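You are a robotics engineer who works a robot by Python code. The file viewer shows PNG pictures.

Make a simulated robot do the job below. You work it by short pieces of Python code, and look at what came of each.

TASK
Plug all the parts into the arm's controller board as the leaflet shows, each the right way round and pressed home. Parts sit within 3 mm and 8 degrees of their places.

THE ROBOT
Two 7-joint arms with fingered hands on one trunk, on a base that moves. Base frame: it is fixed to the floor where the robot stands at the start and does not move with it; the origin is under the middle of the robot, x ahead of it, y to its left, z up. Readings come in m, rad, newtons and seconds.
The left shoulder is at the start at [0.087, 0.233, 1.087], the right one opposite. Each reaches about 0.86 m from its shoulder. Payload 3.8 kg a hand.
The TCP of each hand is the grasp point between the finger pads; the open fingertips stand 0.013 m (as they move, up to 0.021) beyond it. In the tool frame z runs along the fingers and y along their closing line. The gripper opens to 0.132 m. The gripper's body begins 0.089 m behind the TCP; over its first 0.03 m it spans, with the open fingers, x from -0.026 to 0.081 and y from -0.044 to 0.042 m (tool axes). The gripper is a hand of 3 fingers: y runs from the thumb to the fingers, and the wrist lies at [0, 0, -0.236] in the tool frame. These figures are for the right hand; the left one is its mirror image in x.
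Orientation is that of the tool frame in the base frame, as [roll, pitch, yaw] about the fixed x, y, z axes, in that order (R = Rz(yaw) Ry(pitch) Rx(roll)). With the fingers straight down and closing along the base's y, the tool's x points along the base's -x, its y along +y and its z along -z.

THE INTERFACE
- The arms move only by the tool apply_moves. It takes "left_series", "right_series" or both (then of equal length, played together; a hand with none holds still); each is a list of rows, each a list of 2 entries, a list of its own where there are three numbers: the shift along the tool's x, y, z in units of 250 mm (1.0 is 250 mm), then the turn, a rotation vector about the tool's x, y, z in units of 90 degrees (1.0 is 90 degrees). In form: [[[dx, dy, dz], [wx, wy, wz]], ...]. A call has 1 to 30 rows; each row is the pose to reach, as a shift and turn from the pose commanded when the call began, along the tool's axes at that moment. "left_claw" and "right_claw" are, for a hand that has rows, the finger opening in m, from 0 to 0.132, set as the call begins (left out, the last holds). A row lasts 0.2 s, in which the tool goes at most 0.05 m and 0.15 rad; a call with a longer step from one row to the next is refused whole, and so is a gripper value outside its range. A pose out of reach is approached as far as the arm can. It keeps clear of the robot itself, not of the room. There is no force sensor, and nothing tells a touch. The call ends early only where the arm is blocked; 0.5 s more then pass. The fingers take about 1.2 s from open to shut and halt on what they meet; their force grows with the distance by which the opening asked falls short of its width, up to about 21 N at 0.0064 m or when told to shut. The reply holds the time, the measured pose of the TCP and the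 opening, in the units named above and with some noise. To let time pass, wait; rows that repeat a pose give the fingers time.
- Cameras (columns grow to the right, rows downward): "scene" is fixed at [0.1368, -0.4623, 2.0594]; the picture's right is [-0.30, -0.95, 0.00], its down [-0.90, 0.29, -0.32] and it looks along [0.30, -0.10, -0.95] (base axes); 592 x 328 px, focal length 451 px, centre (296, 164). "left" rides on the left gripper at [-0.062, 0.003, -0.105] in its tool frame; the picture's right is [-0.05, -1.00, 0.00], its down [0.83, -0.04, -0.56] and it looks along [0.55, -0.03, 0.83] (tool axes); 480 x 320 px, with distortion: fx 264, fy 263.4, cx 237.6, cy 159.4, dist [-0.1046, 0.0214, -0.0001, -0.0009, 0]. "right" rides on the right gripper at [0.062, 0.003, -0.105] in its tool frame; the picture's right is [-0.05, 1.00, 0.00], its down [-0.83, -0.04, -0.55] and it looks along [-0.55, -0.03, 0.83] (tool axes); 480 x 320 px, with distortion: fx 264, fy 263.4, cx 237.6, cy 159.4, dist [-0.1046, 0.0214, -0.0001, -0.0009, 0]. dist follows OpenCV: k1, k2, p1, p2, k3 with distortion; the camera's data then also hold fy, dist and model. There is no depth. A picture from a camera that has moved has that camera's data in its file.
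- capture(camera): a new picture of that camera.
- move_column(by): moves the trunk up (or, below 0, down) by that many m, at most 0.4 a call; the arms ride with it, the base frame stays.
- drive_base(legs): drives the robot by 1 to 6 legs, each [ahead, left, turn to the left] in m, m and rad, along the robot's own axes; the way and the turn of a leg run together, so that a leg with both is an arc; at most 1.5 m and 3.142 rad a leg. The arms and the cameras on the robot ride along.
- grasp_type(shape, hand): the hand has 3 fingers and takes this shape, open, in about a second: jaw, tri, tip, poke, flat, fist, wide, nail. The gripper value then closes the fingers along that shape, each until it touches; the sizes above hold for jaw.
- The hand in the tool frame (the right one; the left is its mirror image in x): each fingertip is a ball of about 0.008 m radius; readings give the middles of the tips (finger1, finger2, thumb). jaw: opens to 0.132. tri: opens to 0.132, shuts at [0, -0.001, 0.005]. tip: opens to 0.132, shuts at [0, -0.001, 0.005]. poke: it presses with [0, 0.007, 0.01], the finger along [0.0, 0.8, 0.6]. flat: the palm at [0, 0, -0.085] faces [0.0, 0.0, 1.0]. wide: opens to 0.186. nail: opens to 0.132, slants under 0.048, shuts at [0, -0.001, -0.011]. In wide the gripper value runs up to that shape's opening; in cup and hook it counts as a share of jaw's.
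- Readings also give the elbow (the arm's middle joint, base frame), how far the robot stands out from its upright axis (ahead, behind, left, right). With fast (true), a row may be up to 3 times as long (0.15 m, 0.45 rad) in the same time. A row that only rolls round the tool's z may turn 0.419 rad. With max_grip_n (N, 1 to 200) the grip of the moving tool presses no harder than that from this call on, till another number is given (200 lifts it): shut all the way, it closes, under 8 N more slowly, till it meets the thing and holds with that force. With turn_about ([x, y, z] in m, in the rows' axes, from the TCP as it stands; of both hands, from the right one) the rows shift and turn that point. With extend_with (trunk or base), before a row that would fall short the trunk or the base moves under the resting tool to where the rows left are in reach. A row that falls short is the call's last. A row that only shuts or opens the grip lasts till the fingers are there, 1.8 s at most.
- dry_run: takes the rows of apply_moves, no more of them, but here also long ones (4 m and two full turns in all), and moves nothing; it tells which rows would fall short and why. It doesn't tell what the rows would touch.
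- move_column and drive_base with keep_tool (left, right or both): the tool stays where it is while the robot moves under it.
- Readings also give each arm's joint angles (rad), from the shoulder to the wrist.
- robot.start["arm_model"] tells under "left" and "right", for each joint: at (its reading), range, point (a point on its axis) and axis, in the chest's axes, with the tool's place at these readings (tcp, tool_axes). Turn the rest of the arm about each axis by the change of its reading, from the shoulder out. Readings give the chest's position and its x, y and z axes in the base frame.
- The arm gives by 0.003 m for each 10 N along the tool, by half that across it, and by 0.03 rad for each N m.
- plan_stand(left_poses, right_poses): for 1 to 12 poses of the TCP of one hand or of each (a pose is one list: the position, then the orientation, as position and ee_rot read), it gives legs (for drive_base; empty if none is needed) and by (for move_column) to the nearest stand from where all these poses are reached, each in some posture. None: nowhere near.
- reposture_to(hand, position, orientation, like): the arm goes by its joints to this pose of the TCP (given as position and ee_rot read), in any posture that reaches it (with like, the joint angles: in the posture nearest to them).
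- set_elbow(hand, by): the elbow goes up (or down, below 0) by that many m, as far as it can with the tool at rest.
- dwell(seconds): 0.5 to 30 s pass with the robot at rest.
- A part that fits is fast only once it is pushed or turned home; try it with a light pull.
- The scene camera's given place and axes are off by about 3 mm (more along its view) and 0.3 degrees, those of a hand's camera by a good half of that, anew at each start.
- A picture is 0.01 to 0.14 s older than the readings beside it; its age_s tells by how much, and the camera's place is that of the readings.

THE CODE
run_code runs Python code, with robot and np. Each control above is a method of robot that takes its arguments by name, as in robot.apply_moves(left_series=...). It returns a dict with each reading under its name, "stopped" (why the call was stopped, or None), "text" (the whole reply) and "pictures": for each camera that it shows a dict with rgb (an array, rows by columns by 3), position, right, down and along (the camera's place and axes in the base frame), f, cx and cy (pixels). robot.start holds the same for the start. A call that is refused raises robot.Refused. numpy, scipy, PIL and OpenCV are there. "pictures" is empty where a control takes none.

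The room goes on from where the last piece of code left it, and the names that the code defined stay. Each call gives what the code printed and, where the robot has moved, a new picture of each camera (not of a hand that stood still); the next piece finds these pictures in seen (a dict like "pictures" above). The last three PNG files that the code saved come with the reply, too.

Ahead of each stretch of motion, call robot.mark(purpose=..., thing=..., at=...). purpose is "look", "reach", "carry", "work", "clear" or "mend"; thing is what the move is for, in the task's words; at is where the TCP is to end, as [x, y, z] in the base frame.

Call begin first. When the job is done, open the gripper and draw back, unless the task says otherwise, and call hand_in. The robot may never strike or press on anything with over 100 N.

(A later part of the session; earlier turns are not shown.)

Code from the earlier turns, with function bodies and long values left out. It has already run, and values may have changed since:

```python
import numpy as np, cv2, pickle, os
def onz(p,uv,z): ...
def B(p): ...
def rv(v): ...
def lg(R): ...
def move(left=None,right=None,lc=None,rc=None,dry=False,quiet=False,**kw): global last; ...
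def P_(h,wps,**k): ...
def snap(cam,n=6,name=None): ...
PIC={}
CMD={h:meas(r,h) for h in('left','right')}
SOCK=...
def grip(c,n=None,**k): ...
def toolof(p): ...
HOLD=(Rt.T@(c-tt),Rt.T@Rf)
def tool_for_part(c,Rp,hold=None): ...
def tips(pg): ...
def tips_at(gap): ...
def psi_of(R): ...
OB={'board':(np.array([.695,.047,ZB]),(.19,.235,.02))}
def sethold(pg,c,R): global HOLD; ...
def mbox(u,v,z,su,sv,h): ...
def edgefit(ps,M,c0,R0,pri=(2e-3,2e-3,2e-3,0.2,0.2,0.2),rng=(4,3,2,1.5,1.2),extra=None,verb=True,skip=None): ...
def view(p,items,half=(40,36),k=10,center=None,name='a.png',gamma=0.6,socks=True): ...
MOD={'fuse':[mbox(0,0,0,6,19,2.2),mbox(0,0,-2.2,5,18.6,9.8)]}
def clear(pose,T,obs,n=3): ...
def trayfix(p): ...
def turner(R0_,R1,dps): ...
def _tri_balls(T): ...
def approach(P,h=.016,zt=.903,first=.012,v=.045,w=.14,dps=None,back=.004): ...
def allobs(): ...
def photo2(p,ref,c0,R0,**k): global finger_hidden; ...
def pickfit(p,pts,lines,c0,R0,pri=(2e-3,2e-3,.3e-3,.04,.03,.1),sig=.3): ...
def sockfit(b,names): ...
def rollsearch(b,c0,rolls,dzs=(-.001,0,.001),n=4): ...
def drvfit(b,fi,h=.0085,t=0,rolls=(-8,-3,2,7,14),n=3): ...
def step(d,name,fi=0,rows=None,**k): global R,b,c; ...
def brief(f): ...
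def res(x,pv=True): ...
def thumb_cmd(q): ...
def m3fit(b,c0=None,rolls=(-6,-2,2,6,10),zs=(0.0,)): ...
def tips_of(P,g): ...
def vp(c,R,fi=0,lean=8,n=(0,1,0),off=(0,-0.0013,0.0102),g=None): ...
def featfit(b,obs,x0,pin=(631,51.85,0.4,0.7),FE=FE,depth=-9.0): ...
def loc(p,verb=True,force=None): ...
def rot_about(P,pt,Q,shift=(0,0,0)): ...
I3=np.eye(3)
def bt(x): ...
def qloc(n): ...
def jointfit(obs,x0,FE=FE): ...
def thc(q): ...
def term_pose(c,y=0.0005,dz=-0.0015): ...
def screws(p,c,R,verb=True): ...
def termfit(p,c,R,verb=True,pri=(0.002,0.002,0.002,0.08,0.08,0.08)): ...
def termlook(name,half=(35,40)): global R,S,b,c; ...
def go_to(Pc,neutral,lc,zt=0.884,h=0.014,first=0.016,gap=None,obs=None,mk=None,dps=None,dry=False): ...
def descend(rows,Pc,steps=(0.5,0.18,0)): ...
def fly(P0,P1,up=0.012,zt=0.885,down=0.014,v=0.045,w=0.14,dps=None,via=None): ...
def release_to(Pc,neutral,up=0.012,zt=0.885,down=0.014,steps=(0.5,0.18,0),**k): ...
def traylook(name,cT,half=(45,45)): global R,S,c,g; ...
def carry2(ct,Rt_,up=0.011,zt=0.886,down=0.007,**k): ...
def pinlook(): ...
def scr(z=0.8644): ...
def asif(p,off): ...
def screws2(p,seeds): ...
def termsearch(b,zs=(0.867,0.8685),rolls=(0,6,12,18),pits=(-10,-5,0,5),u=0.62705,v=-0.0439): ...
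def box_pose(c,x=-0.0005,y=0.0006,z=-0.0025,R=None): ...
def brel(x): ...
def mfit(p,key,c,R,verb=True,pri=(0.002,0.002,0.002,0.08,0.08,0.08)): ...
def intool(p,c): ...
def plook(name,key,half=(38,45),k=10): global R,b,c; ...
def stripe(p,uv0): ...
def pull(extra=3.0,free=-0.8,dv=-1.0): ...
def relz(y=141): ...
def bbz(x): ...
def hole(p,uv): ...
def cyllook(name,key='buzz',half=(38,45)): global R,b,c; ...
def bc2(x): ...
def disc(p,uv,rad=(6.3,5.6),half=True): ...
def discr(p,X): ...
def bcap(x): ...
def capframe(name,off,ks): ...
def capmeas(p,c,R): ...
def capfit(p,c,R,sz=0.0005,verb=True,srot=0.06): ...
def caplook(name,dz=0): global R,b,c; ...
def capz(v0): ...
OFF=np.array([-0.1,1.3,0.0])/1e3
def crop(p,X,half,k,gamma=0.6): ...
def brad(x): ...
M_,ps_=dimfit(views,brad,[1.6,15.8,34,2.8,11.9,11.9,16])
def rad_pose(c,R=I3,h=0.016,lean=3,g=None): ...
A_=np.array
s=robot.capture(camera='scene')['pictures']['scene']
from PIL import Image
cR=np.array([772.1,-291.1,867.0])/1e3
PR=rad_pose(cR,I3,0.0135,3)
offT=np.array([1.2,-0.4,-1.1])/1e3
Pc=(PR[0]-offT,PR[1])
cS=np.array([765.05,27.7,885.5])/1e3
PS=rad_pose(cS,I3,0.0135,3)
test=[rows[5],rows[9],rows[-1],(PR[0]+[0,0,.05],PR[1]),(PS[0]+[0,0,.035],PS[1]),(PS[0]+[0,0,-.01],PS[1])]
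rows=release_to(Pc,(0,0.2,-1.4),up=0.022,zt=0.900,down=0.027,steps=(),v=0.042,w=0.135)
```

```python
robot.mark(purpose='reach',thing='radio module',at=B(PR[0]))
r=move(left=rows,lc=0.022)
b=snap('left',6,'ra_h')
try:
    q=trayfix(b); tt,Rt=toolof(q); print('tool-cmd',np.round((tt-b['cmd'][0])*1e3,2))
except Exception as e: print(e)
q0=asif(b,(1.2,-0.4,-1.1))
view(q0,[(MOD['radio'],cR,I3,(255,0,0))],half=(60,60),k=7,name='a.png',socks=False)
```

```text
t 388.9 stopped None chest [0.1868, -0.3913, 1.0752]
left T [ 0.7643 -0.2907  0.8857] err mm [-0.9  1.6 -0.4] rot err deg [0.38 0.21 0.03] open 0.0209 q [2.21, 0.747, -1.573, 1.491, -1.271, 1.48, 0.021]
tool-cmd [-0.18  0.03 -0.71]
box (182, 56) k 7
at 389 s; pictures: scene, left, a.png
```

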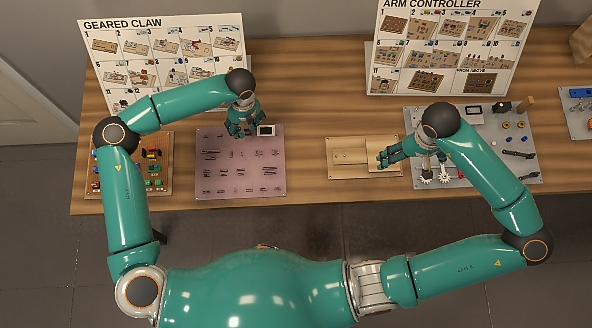

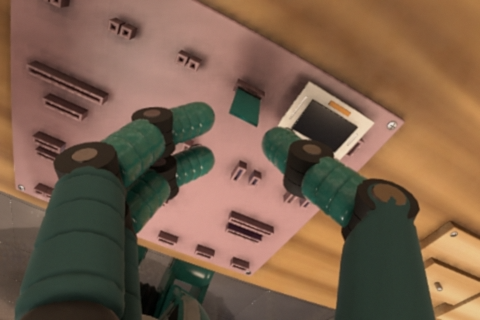

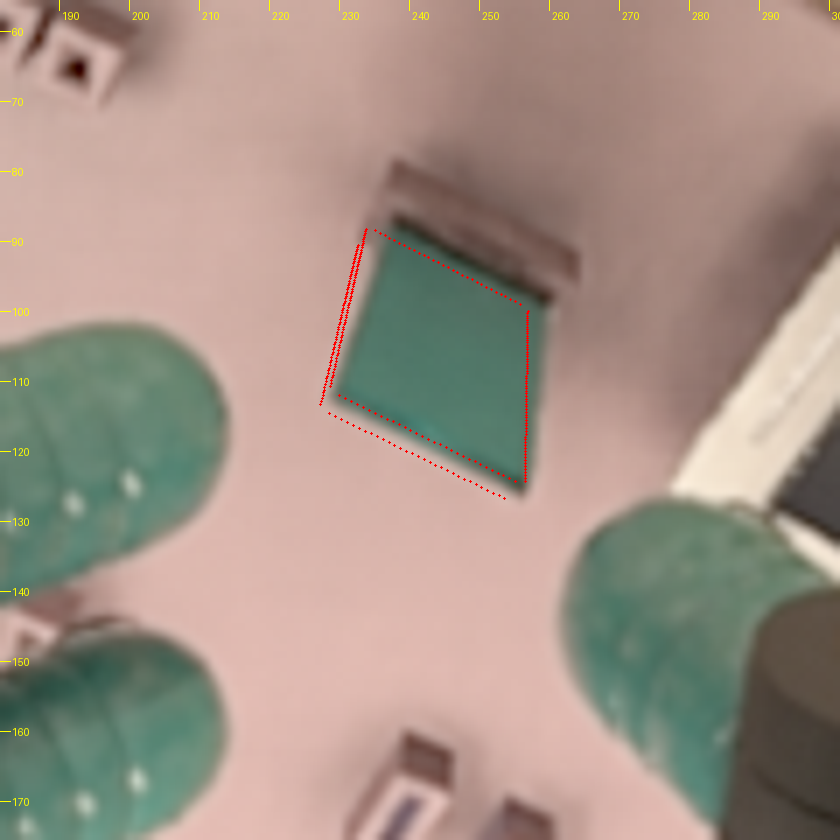

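```python
c,R=mfit(q,'radio',cR,I3,pri=(0.001,0.001,0.0005,0.03,0.03,0.03))
view(q,[(MOD['radio'],c,R,(255,0,0))],half=(35,35),k=12,name='a.png',socks=False)
tt,Rt=toolof(q); print(np.degrees(lg(Rt@b['cmd'][1].T)))
tips(q); print(b['read']['left_fingertips'])
s=seen['scene']['rgb']
Image.fromarray(s[115:205,75:185]).resize((1100,900),Image.LANCZOS).save('s.png')
Image.fromarray(b['rgb'].astype(np.uint8)).resize((1440,960),Image.LANCZOS).save('b.png')
```

```text
fit [ 771.43 -290.92  866.93] rpy [-2.5 -0.   0. ] | n 175 med 0.15 sd [0.22 0.15 0.45] [0.4 0.3 0.8]
box (208, 79) k 12
[0.1351 0.0749 0.1098]
tips [[767.9, -269.6, 880.1], [746.0, -279.1, 882.4], [772.9, -310.7, 880.0]]
[[-0.012, 0.0192, 0.0061], [0.0119, 0.0195, 0.0046], [0.0001, -0.0203, 0.0041]]
at 389 s; pictures: a.png, s.png, b.png
```

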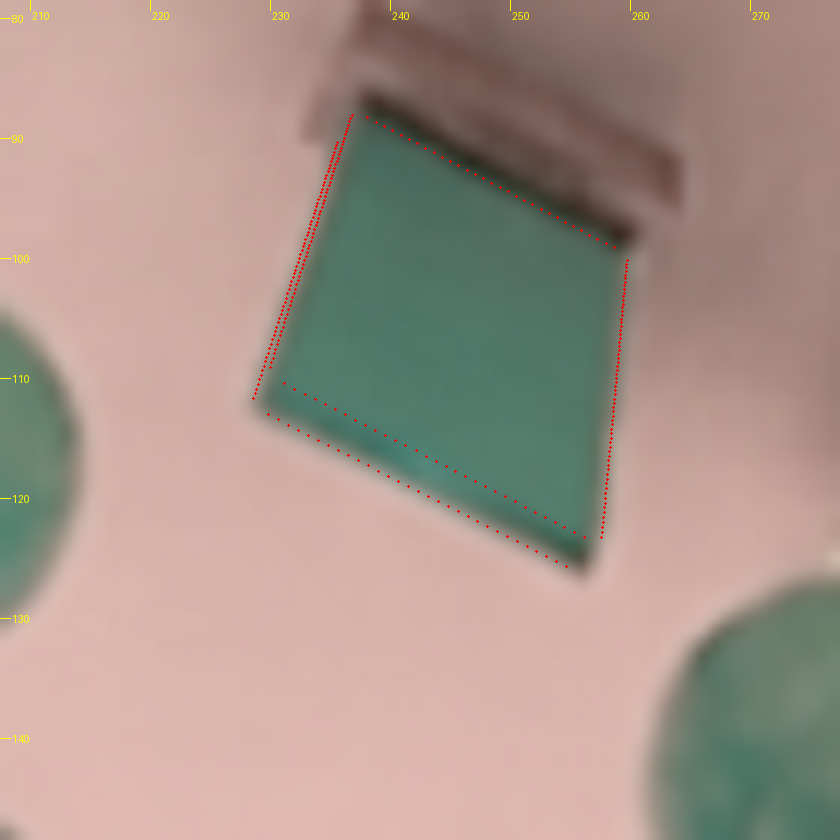

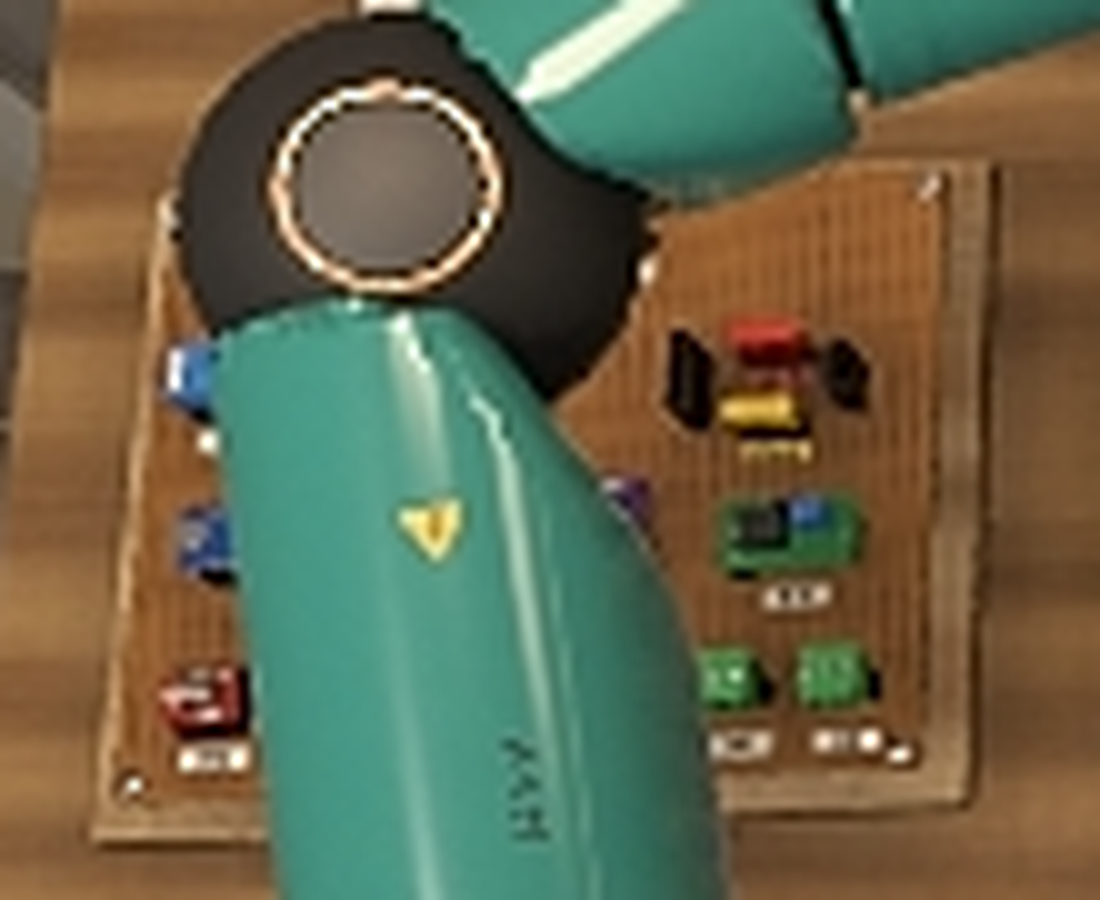

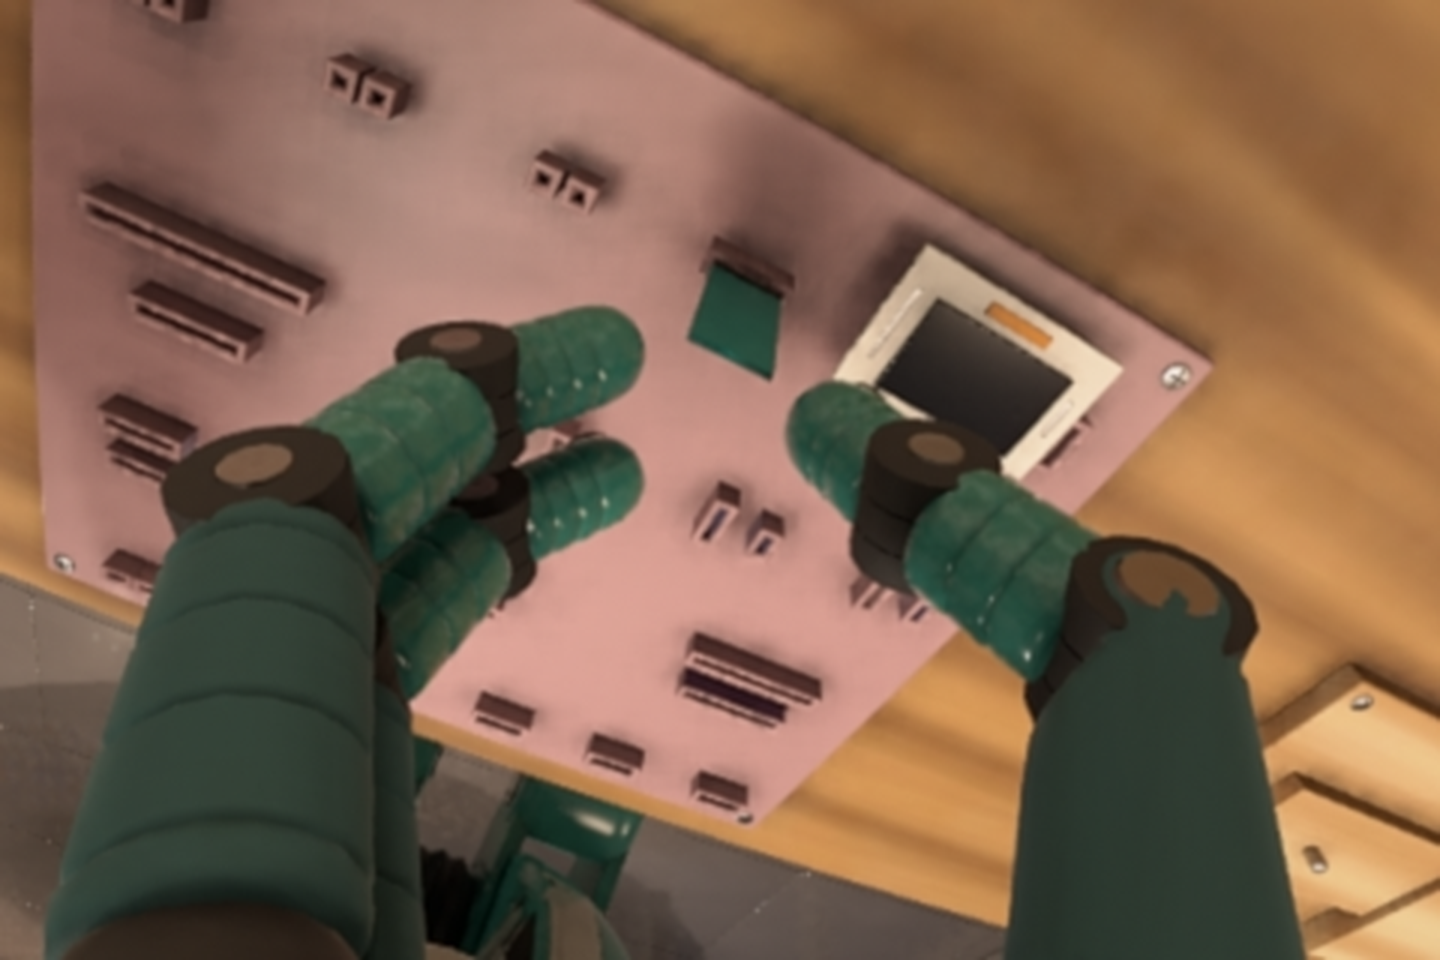

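```python
MH=[mbox(0,0,0,5.5,18.3,8.3)]
cH=np.array([772,-291,831.3])/1e3
c1,R1=edgefit([q],MOD['radio'][:1],cR,I3,pri=(0.001,0.001,0.0005,0.03,0.03,0.03),rng=(3,2,1.5,1.2))[:2]
view(q,[(MOD['radio'][:1],c1,R1,(255,0,0)),(MH,cH,I3,(0,0,255))],half=(35,35),k=12,name='a.png',socks=False)
crop(q,cR-[0,0,.016],(30,30),14,gamma=0.8).save('b.png') if hasattr(crop(q,cR-[0,0,.016],(30,30),14,gamma=0.8),'save') else None
cg=asif(PIC['c3_g0'],(1.2,-0.4,-1.1))
view(cg,[(MOD['radio'],cR,I3,(255,0,0))],half=(35,45),k=10,name='c.png',socks=False)
```

```text
fit [ 771.43 -290.92  866.93] rpy [-2.5 -0.   0. ] | n 175 med 0.15 sd [0.22 0.15 0.45] [0.4 0.3 0.8]
box (208, 79) k 12
box (190, 184) k 10
at 389 s; pictures: tmp.png, b.png, c.png
```

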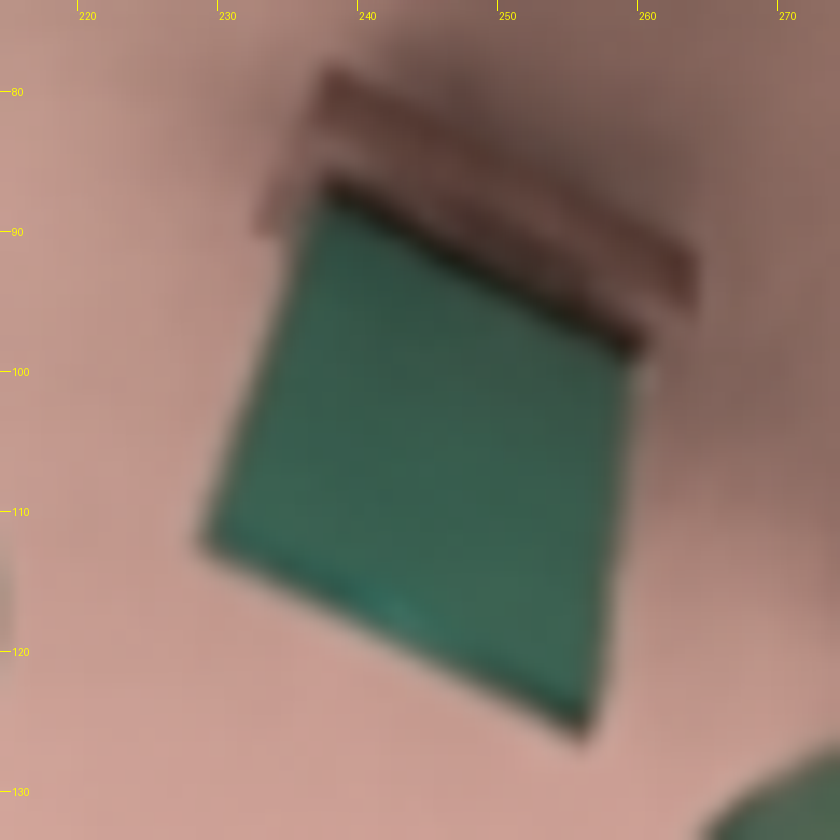

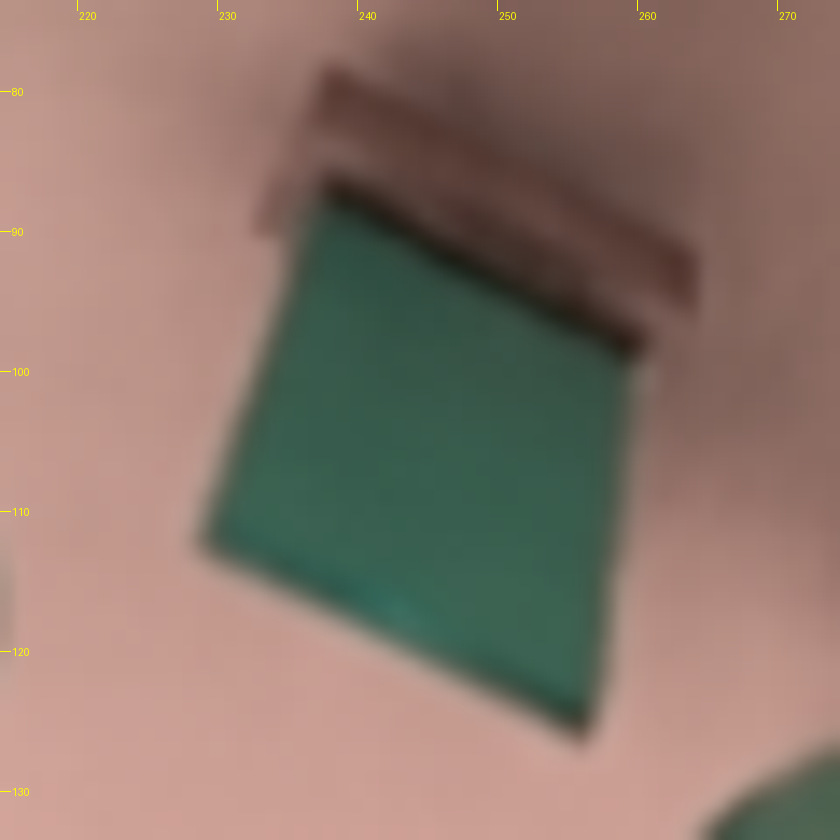

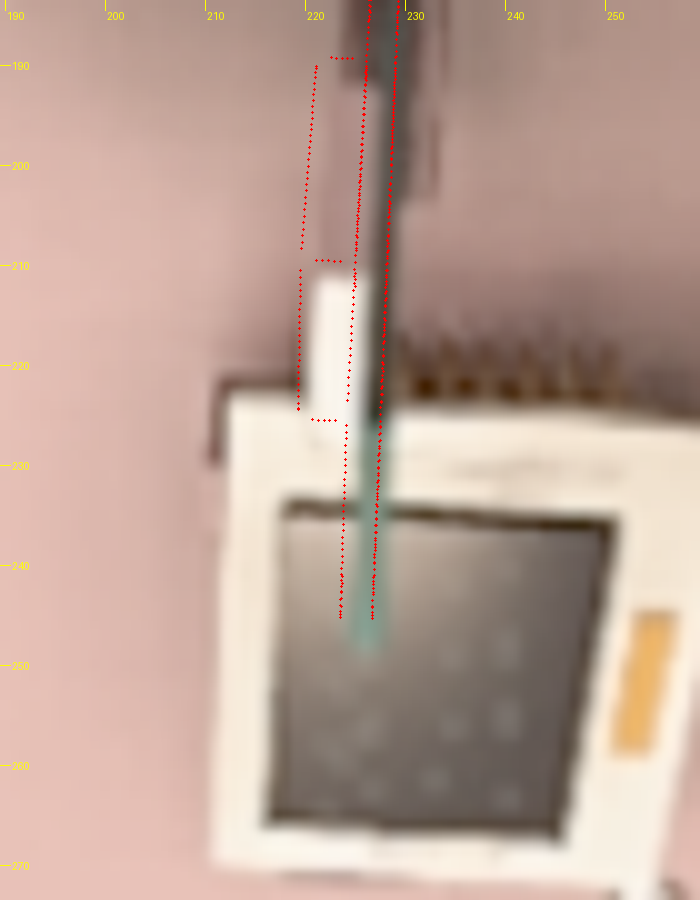

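```python
view(q,[(MOD['radio'][:1],cR,I3,(255,0,0)),(MH,cH,I3,(0,0,255))],half=(35,35),k=12,name='a.png',socks=False)
for nm,uvs in [('top',[(228.3,112.6),(256.3,126.8)])]:
    print([np.round(onz(q,uv,0.867)*1e3,1) for uv in uvs])
print('holder foot',[np.round(onz(q,uv,0.823)*1e3,1) for uv in [(237.7,78),(264.5,91.3)]])
print('holder top',[np.round(onz(q,uv,0.8313)*1e3,1) for uv in [(232.3,90),(264.5,96.5)]])
print('spacer',[np.round(onz(q,uv,0.8313)*1e3,1) for uv in [(237.6,85.8),(260.6,97.3)]])
print(q['position'])
```

```text
box (209, 78) k 12
[array([ 770.7, -283. ,  867. ]), array([ 770.4, -299.1,  867. ])]
holder foot [array([ 774.6, -283.1,  823. ]), array([ 774.9, -302.3,  823. ])]
holder top [array([ 768.9, -282.8,  831.3]), array([ 774.6, -302.3,  831.3])]
spacer [array([ 772.9, -284.5,  831.3]), array([ 773. , -300.4,  831.3])]
[ 0.8269 -0.2687  0.9872]
at 389 s; pictures: a.png
```

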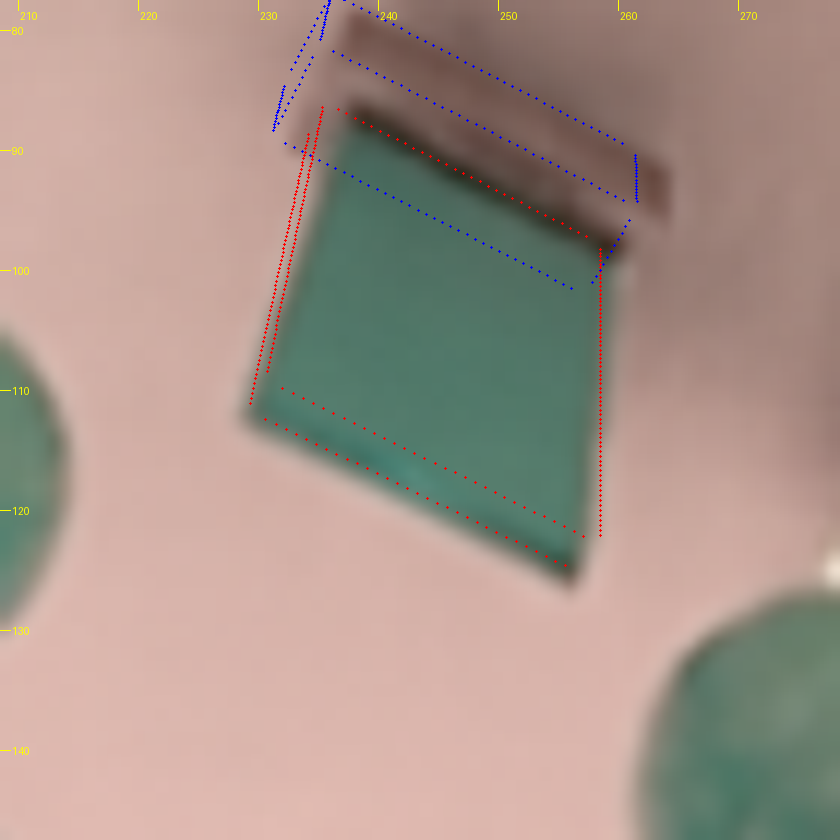

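```python
cR1=np.array([771.45,-291.0,867.0])/1e3
PR=rad_pose(cR1,rv(np.radians([-1.5,0,0])),0.013,3)
Pc=(PR[0]-np.array([-0.18,-0.2,-0.7])/1e3,PR[1])
p0=CMD['left'][0]
print(np.round(Pc[0]*1e3,1),np.round(p0*1e3,1))
dz=p0[2]-Pc[0][2]
rows=[(Pc[0]+[0,0,dz*s],Pc[1]) for s in (0.72,0.38,0.12,0)]
r=move(left=rows)
b=snap('left',6,'ra_g0'); q=trayfix(b); tt,Rt=toolof(q); print('tool-cmd',np.round((tt-b['cmd'][0])*1e3,2))
c,R=mfit(q,'radio',c1,R1,pri=(0.001,0.001,0.0005,0.03,0.03,0.03))
tips(q); print(tips_of((tt,Rt),0.0272))
view(q,[(MOD['radio'][:1],c,R,(255,0,0)),(MH,cH,I3,(0,0,255))],half=(50,45),k=9,name='a.png',socks=False)
```

```text
[ 765.9 -292.6  859.2] [ 765.2 -292.3  886.1]
t 390.0 stopped None chest [0.1868, -0.3912, 1.0752]
left T [ 0.7656 -0.2898  0.8598] err mm [-0.3  2.8  0.6] rot err deg [ 0.21 -0.27  0.09] open 0.0209 q [2.162, 0.754, -1.581, 1.515, -1.311, 1.417, 0.028]
tool-cmd [-1.63  2.31  0.94]
fit [ 771.68 -289.36  866.78] rpy [-1.5 -0.6  0.2] | n 118 med 0.32 sd [0.43 0.18 0.48] [0.5 0.6 1.1]
tips [[767.2, -267.8, 854.5], [745.3, -277.3, 856.5], [772.3, -308.8, 855.4]]
[[770.0, -273.9, 855.4], [748.1, -283.7, 856.0], [770.1, -303.7, 856.1]]
box (192, 93) k 9
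at 390 s; pictures: scene, left, a.png
```

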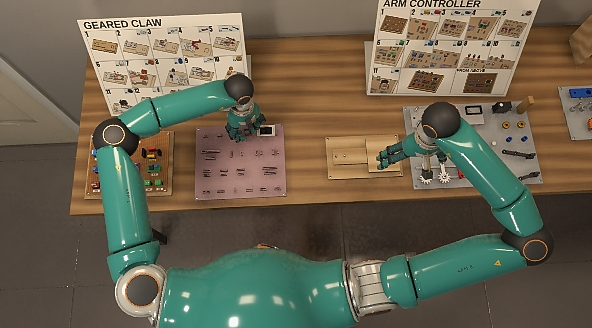

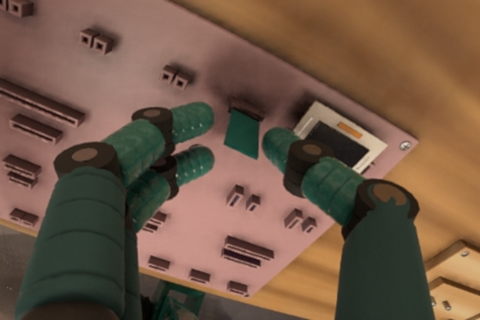

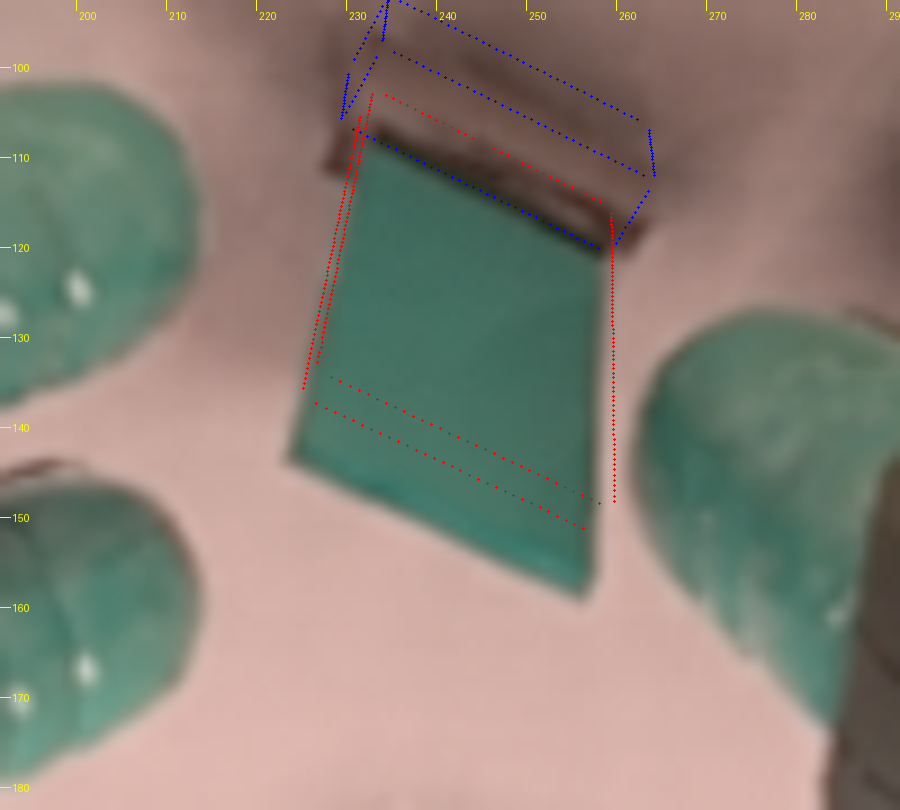

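```python
q=asif(b,(0.5,-0.2,-0.7))
c,R=mfit(q,'radio',c1,R1,pri=(0.002,0.002,0.0005,0.03,0.03,0.03))
tt,Rt=toolof(q); tips(q); print(tips_of((tt,Rt),0.0272))
view(q,[(MOD['radio'][:1],c,R,(255,0,0)),(MH,cH+[0,-0.0015,0],I3,(0,0,255))],half=(50,45),k=9,name='a.png',socks=False)
print('holder near top',[np.round(onz(q,uv,0.8313)*1e3,1) for uv in [(227.5,111.5)]])
```

```text
fit [ 771.32 -292.2   866.91] rpy [-2.6 -0.2  0. ] | n 165 med 0.17 sd [0.27 0.16 0.43] [0.4 0.2 0.7]
tips [[769.4, -270.3, 852.8], [747.5, -279.7, 855.1], [774.3, -311.3, 853.7]]
[[772.1, -276.4, 853.7], [750.2, -286.1, 854.5], [772.2, -306.2, 854.4]]
box (190, 100) k 9
holder near top [array([ 768.6, -284.6,  831.3])]
at 390 s; pictures: a.png
```

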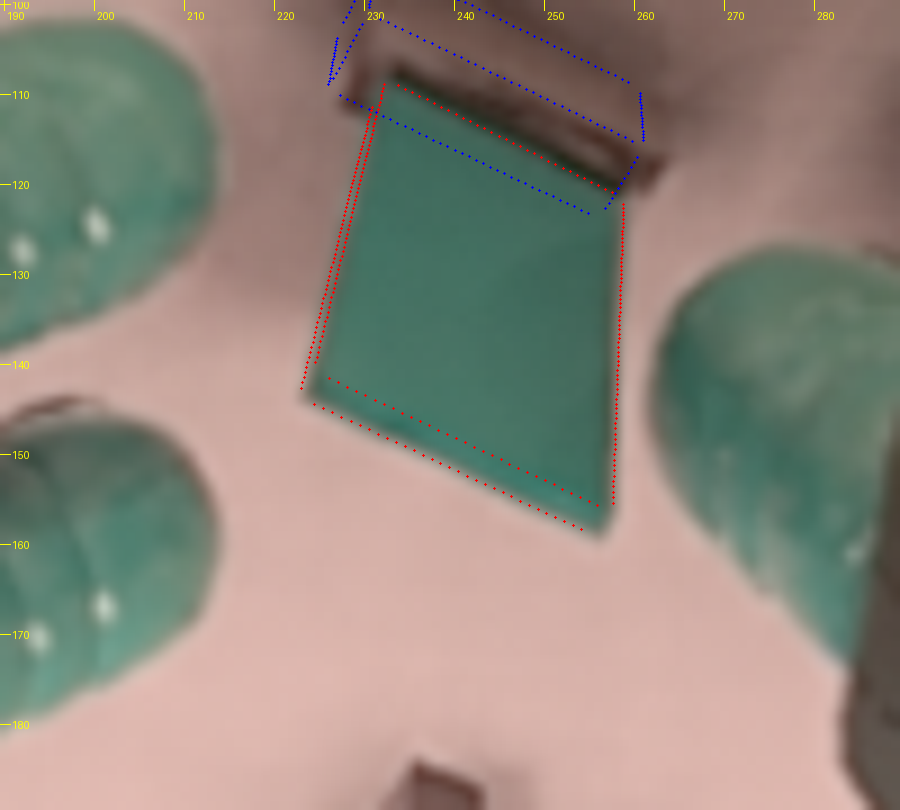

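```python
PRt=rad_pose(c,rv(np.radians([-1.5,0,0])),0.013,3)
d=PRt[0]-tt; d[1]-=0.00025; print(np.round(d*1e3,2))
d[2]=0
p0,R0_=CMD['left']
r=move(left=[(p0+d,R0_)])
b=snap('left',6,'ra_g1'); q=asif(b,(0.5,-0.2,-0.7))
c,R=mfit(q,'radio',c,R,pri=(0.002,0.002,0.0005,0.03,0.03,0.03))
tt,Rt=toolof(q); print(tips_of((tt,Rt),0.0272), np.round((c+R@[0,0,-.013])*1e3,2))
```

```text
[-0.81 -1.45 -0.09]
t 390.6 stopped None chest [0.1868, -0.3912, 1.0752]
left T [ 0.7654 -0.2916  0.8593] err mm [0.3 2.5 0.1] rot err deg [ 0.21 -0.27 -0.02] open 0.0209 q [2.162, 0.75, -1.581, 1.513, -1.311, 1.417, 0.03]
fit [ 770.7  -292.01  866.8 ] rpy [-2.9 -0.3 -0.2] | n 168 med 0.18 sd [0.26 0.14 0.42] [0.3 0.3 0.7]
[[771.3, -277.9, 853.7], [749.4, -287.6, 854.6], [771.3, -307.6, 854.4]] [ 770.77 -292.66  853.81]
at 391 s; pictures: scene
```

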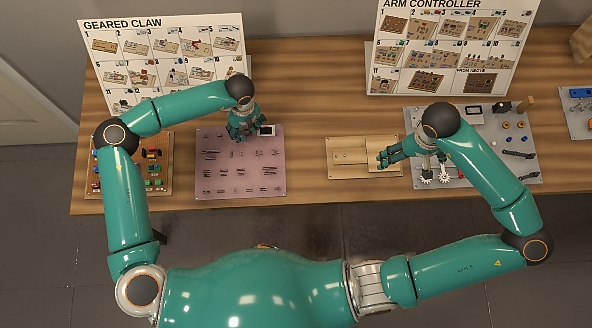

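```python
r=grip(0.0,20)
b=snap('left',6,'ra_g2'); q=asif(b,(0.5,-0.2,-0.7))
c,R=mfit(q,'radio',c,R,pri=(0.002,0.002,0.001,0.05,0.05,0.05))
tips(q)
view(q,[(MOD['radio'][:1],c,R,(255,0,0))],half=(50,45),k=9,name='a.png',socks=False)
```

```text
t 391.7 stopped None chest [0.1868, -0.3912, 1.0752]
left T [ 0.7654 -0.2916  0.8596] err mm [0.3 2.5 0.4] rot err deg [ 0.21 -0.27 -0.02] open 0.0066 q [2.162, 0.75, -1.581, 1.513, -1.311, 1.417, 0.028]
tips [[-0.0118, 0.0144, 0.0058], [0.0121, 0.0072, 0.0054], [0.0001, -0.0149, 0.0047]]
fit [ 770.71 -291.4   866.49] rpy [-3.8  0.3 -1.3] | n 125 med 0.16 sd [0.42 0.18 0.68] [0.4 0.3 0.8]
tips [[770.3, -276.2, 852.9], [751.4, -292.4, 853.9], [771.3, -307.8, 853.3]]
box (186, 97) k 9
at 392 s; pictures: scene, left, a.png
```

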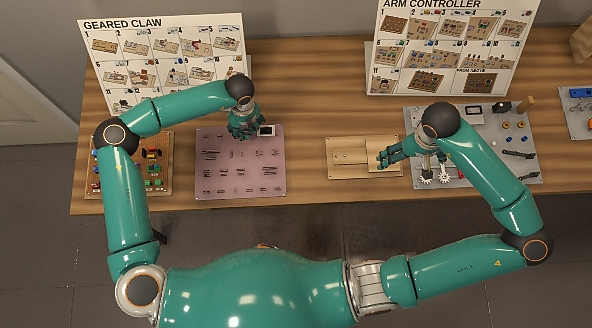

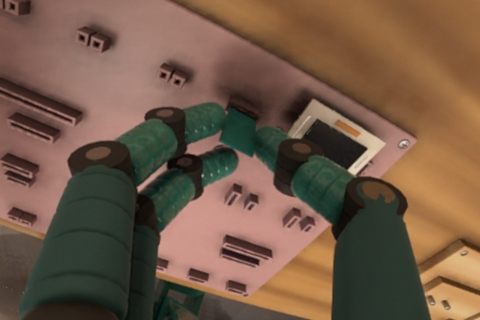

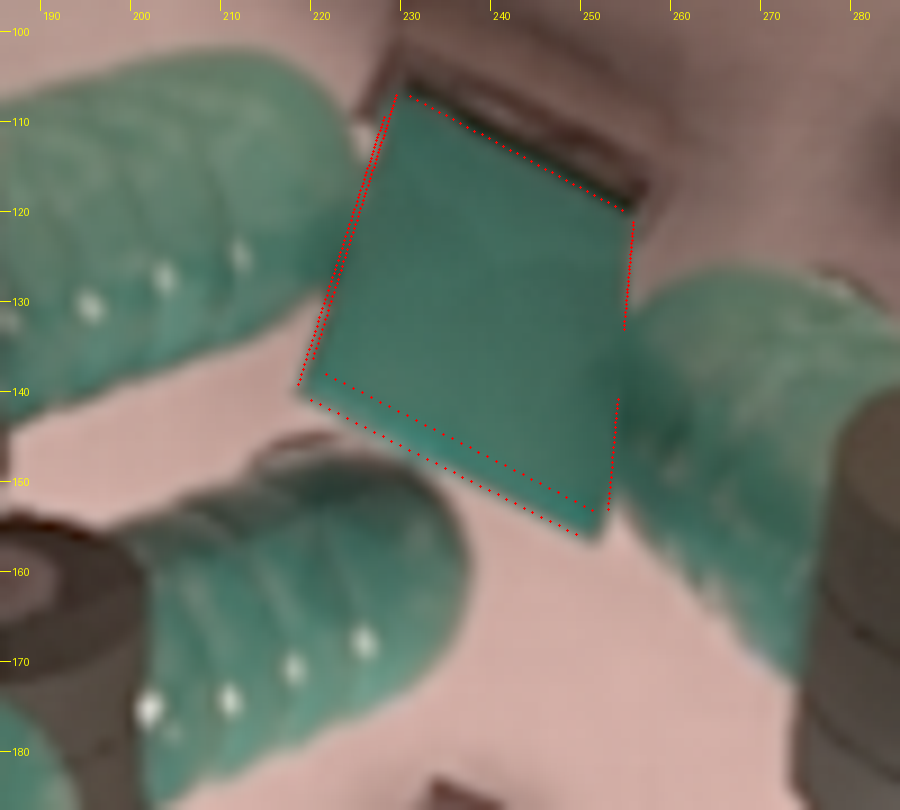

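```python
c_,R_=c,rv(np.radians([-3.3,0,-0.8]))
sethold(q,c_,R_)
cHov=np.array([765.05,27.7,850+43.4+4.5])/1e3
P=tool_for_part(cHov,I3); Pc=(P[0]-OFF+[0,0,0.0005],P[1])
p0,R0_=CMD['left']
a=(p0+np.array([0,0.0006,0.012]),R0_)
rows=[(p0+np.array([0,0.0002,0.004]),R0_),a]
save=CMD['left']; CMD['left']=a
rows+=approach(Pc,h=0.005,zt=0.897,first=0.014,v=0.042,w=0.14,back=0.002); CMD['left']=save
rows=descend(rows,Pc,(0.35,0))
Tt=np.array(b['read']['left_fingertips'])
for p in rows: print(np.round(p[0]*1e3,1),round(psi_of(p[1]),1),clear(p,Tt,{k:v for k,v in allobs().items() if not k.startswith('radio') or k.endswith('_b')},1),'pins',np.round((p[0]+p[1]@(HOLD[0]+HOLD[1]@[0,0,-.0434]))*1e3,1))
r=move(left=rows,dry=True)
```

```text
[ 765.1 -293.9  863.2] 113.7 [(14.6, 'oled', 'th')] pins [ 770.1 -293.6  827.8]
[ 765.1 -293.5  871.2] 113.7 [(22.4, 'oled', 'th')] pins [ 770.1 -293.2  835.8]
[ 765.  -287.7  878.2] 113.7 [(30.7, 'oled', 'th')] pins [ 770.  -287.4  842.8]
[ 764.6 -260.5  891.5] 113.8 [(44.5, 'hradio', 'th')] pins [ 769.6 -259.9  856.1]
[ 763.9 -219.5  896.8] 113.9 [(55.1, 'hpl', 'f2')] pins [ 768.9 -218.6  861.4]
[ 763.3 -177.4  897. ] 114.0 [(54.0, 'hpl', 'f2')] pins [ 768.3 -176.2  861.6]
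[ 762.6 -135.4  897. ] 114.2 [(57.6, 'tray', 'th')] pins [ 767.6 -133.9  861.6]
[761.9 -93.3 897. ] 114.3 [(39.4, 'board_b', 'f1')] pins [767.  -91.5 861.7]
[761.3 -51.4 897.1] 114.4 [(26.1, 'oled1_b', 'f2')] pins [766.3 -49.3 861.8]
[760.7 -13.2 902.1] 114.5 [(27.0, 'Fred_b', 'f2')] pins [765.7 -10.9 866.8]
[760.2  14.8 908.1] 114.6 [(28.1, 'cC3_b', 'f1')] pins [765.3  17.2 872.8]
[760.1  23.3 900.5] 114.6 [(16.7, 'cC3_b', 'f1')] pins [765.2  25.8 865.2]
[760.1  23.9 895.3] 114.6 [(13.6, 'cC3_b', 'f1')] pins [765.1  26.4 860. ]
[760.1  23.9 892. ] 114.6 [(11.8, 'cC3_b', 'f1')] pins [765.2  26.4 856.7]
[760.1  23.9 890.3] 114.6 [(10.8, 'cC3_b', 'f1')] pins [765.2  26.4 855. ]
15 rows; every row is in reach
left fingertips at the last pose, as now bent (base frame): [[0.749, -0.159, 0.886], [0.726, -0.17, 0.887], [0.742, -0.189, 0.885]]
at 392 s; pictures: scene
```

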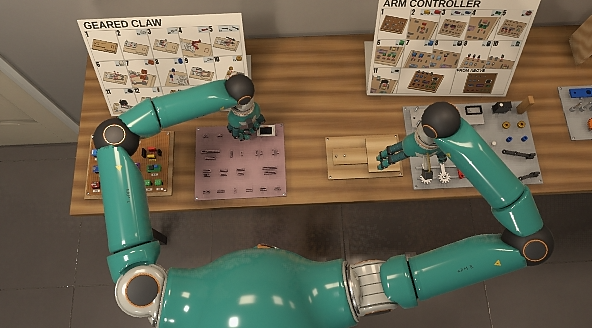

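```python
rows=[(p0+np.array([0,0.0002,0.004]),R0_),(p0+np.array([0,0.0006,0.013]),R0_)]
a=rows[-1]; Rs=turner(R0_,Pc[1],(psi_of(Pc[1])-psi_of(R0_)+180)%360-180)
save=CMD['left']; CMD['left']=a
hv=Pc[0]+[0,0,0.005]
rows+=P_('left',[(a[0]+[0,0.008,0.014],Rs(.05),.025),(np.array([a[0][0],a[0][1]+0.05,0.902]),Rs(.3)),(np.array([hv[0],hv[1]-0.05,0.904]),Rs(.9)),(hv+[0,-0.006,0.007],Rs(1),.03),(hv,Rs(1),.012)],v=0.042,w=0.14)
CMD['left']=save
rows=descend(rows,Pc,(0.35,0))
print([np.round(p[0][1:]*1e3,1).tolist() for p in rows])
robot.mark(purpose='carry',thing='radio module',at=B(Pc[0]-[0,0,0.012]))
r=move(left=rows)
plook('ra_b0','radio',half=(45,50),k=9)
sockfit(b,['radio'])
```

```text
[[-293.9, 863.2], [-293.5, 872.2], [-288.3, 878.9], [-263.7, 893.7], [-225.1, 901.6], [-184.6, 902.5], [-144.1, 902.9], [-103.5, 903.3], [-63.0, 903.7], [-25.4, 903.7], [4.5, 902.4], [21.0, 898.1], [23.9, 895.3], [23.9, 892.0], [23.9, 890.3]]
t 395.1 stopped None chest [0.1854, -0.3905, 1.0767]
left T [0.759  0.025  0.8909] err mm [-1.1  1.1  0.6] rot err deg [ 0.01 -0.17 -0.13] open 0.0 q [2.077, 1.478, -1.609, 1.693, -1.365, 1.506, -0.51]
cell 0 0 cost 0.036 next 0.046 | tool-cmd mm [-0.02  0.97 -0.34] deg [-0.   -0.14 -0.19]
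part [765.12  27.35 898.08] [-0.  -0.1 -0.2]
fit [765.7   27.45 897.7 ] rpy [ 1.1  0.5 -0.6] | n 16 med 0.11 sd [1.01 1.35 1.7 ] [3.  4.2 4.4]
box (192, 90) k 9
['radio'] [ 0.22  0.7  -0.  ]
at 396 s; pictures: scene, left, a.png
```

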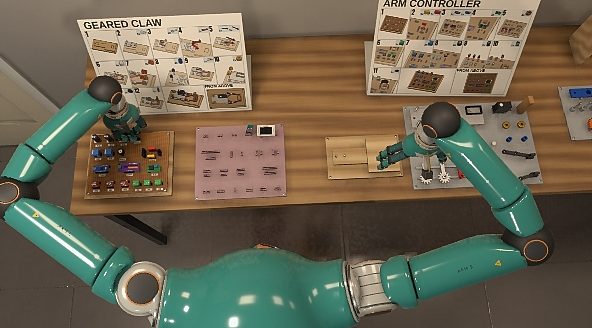

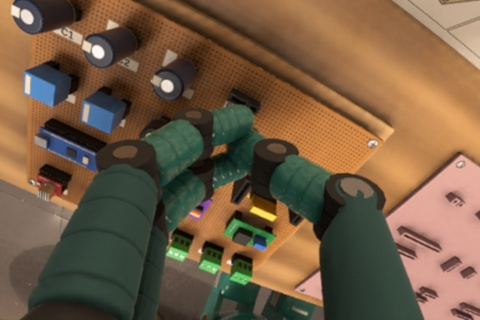

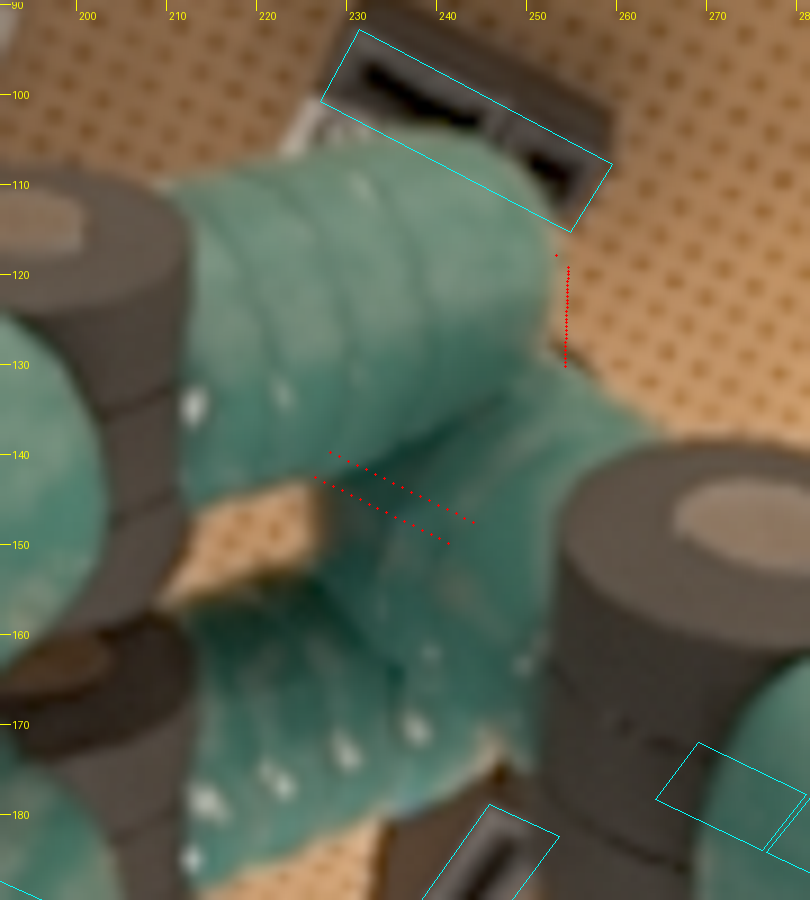

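```python
acc=[robot.capture(camera='scene')['pictures']['scene'] for i in range(8)]
s=np.mean([a['rgb'].astype(float) for a in acc],0)
Image.fromarray(np.clip(s[112:152,225:290],0,255).astype(np.uint8)).resize((1300,800),Image.BICUBIC).save('s.png')
s0=PIC['S0']['rgb']
Image.fromarray(np.clip(s0[112:152,225:290],0,255).astype(np.uint8)).resize((1300,800),Image.BICUBIC).save('t.png')
print(PIC['S0'].keys(), PIC['S0']['position'], acc[0]['position'])
print(b['read']['left_fingertips'])
```

```text
dict_keys(['position', 'right', 'down', 'along', 'f', 'cx', 'cy', 'age_s', 'rgb']) [ 0.2537 -0.41    2.0594] [ 0.1368 -0.4623  2.0594]
[[-0.0122, 0.0014, 0.0043], [0.0115, 0.0016, 0.0036], [-0.0001, -0.0032, 0.0025]]
at 398 s; pictures: s.png, t.png
```

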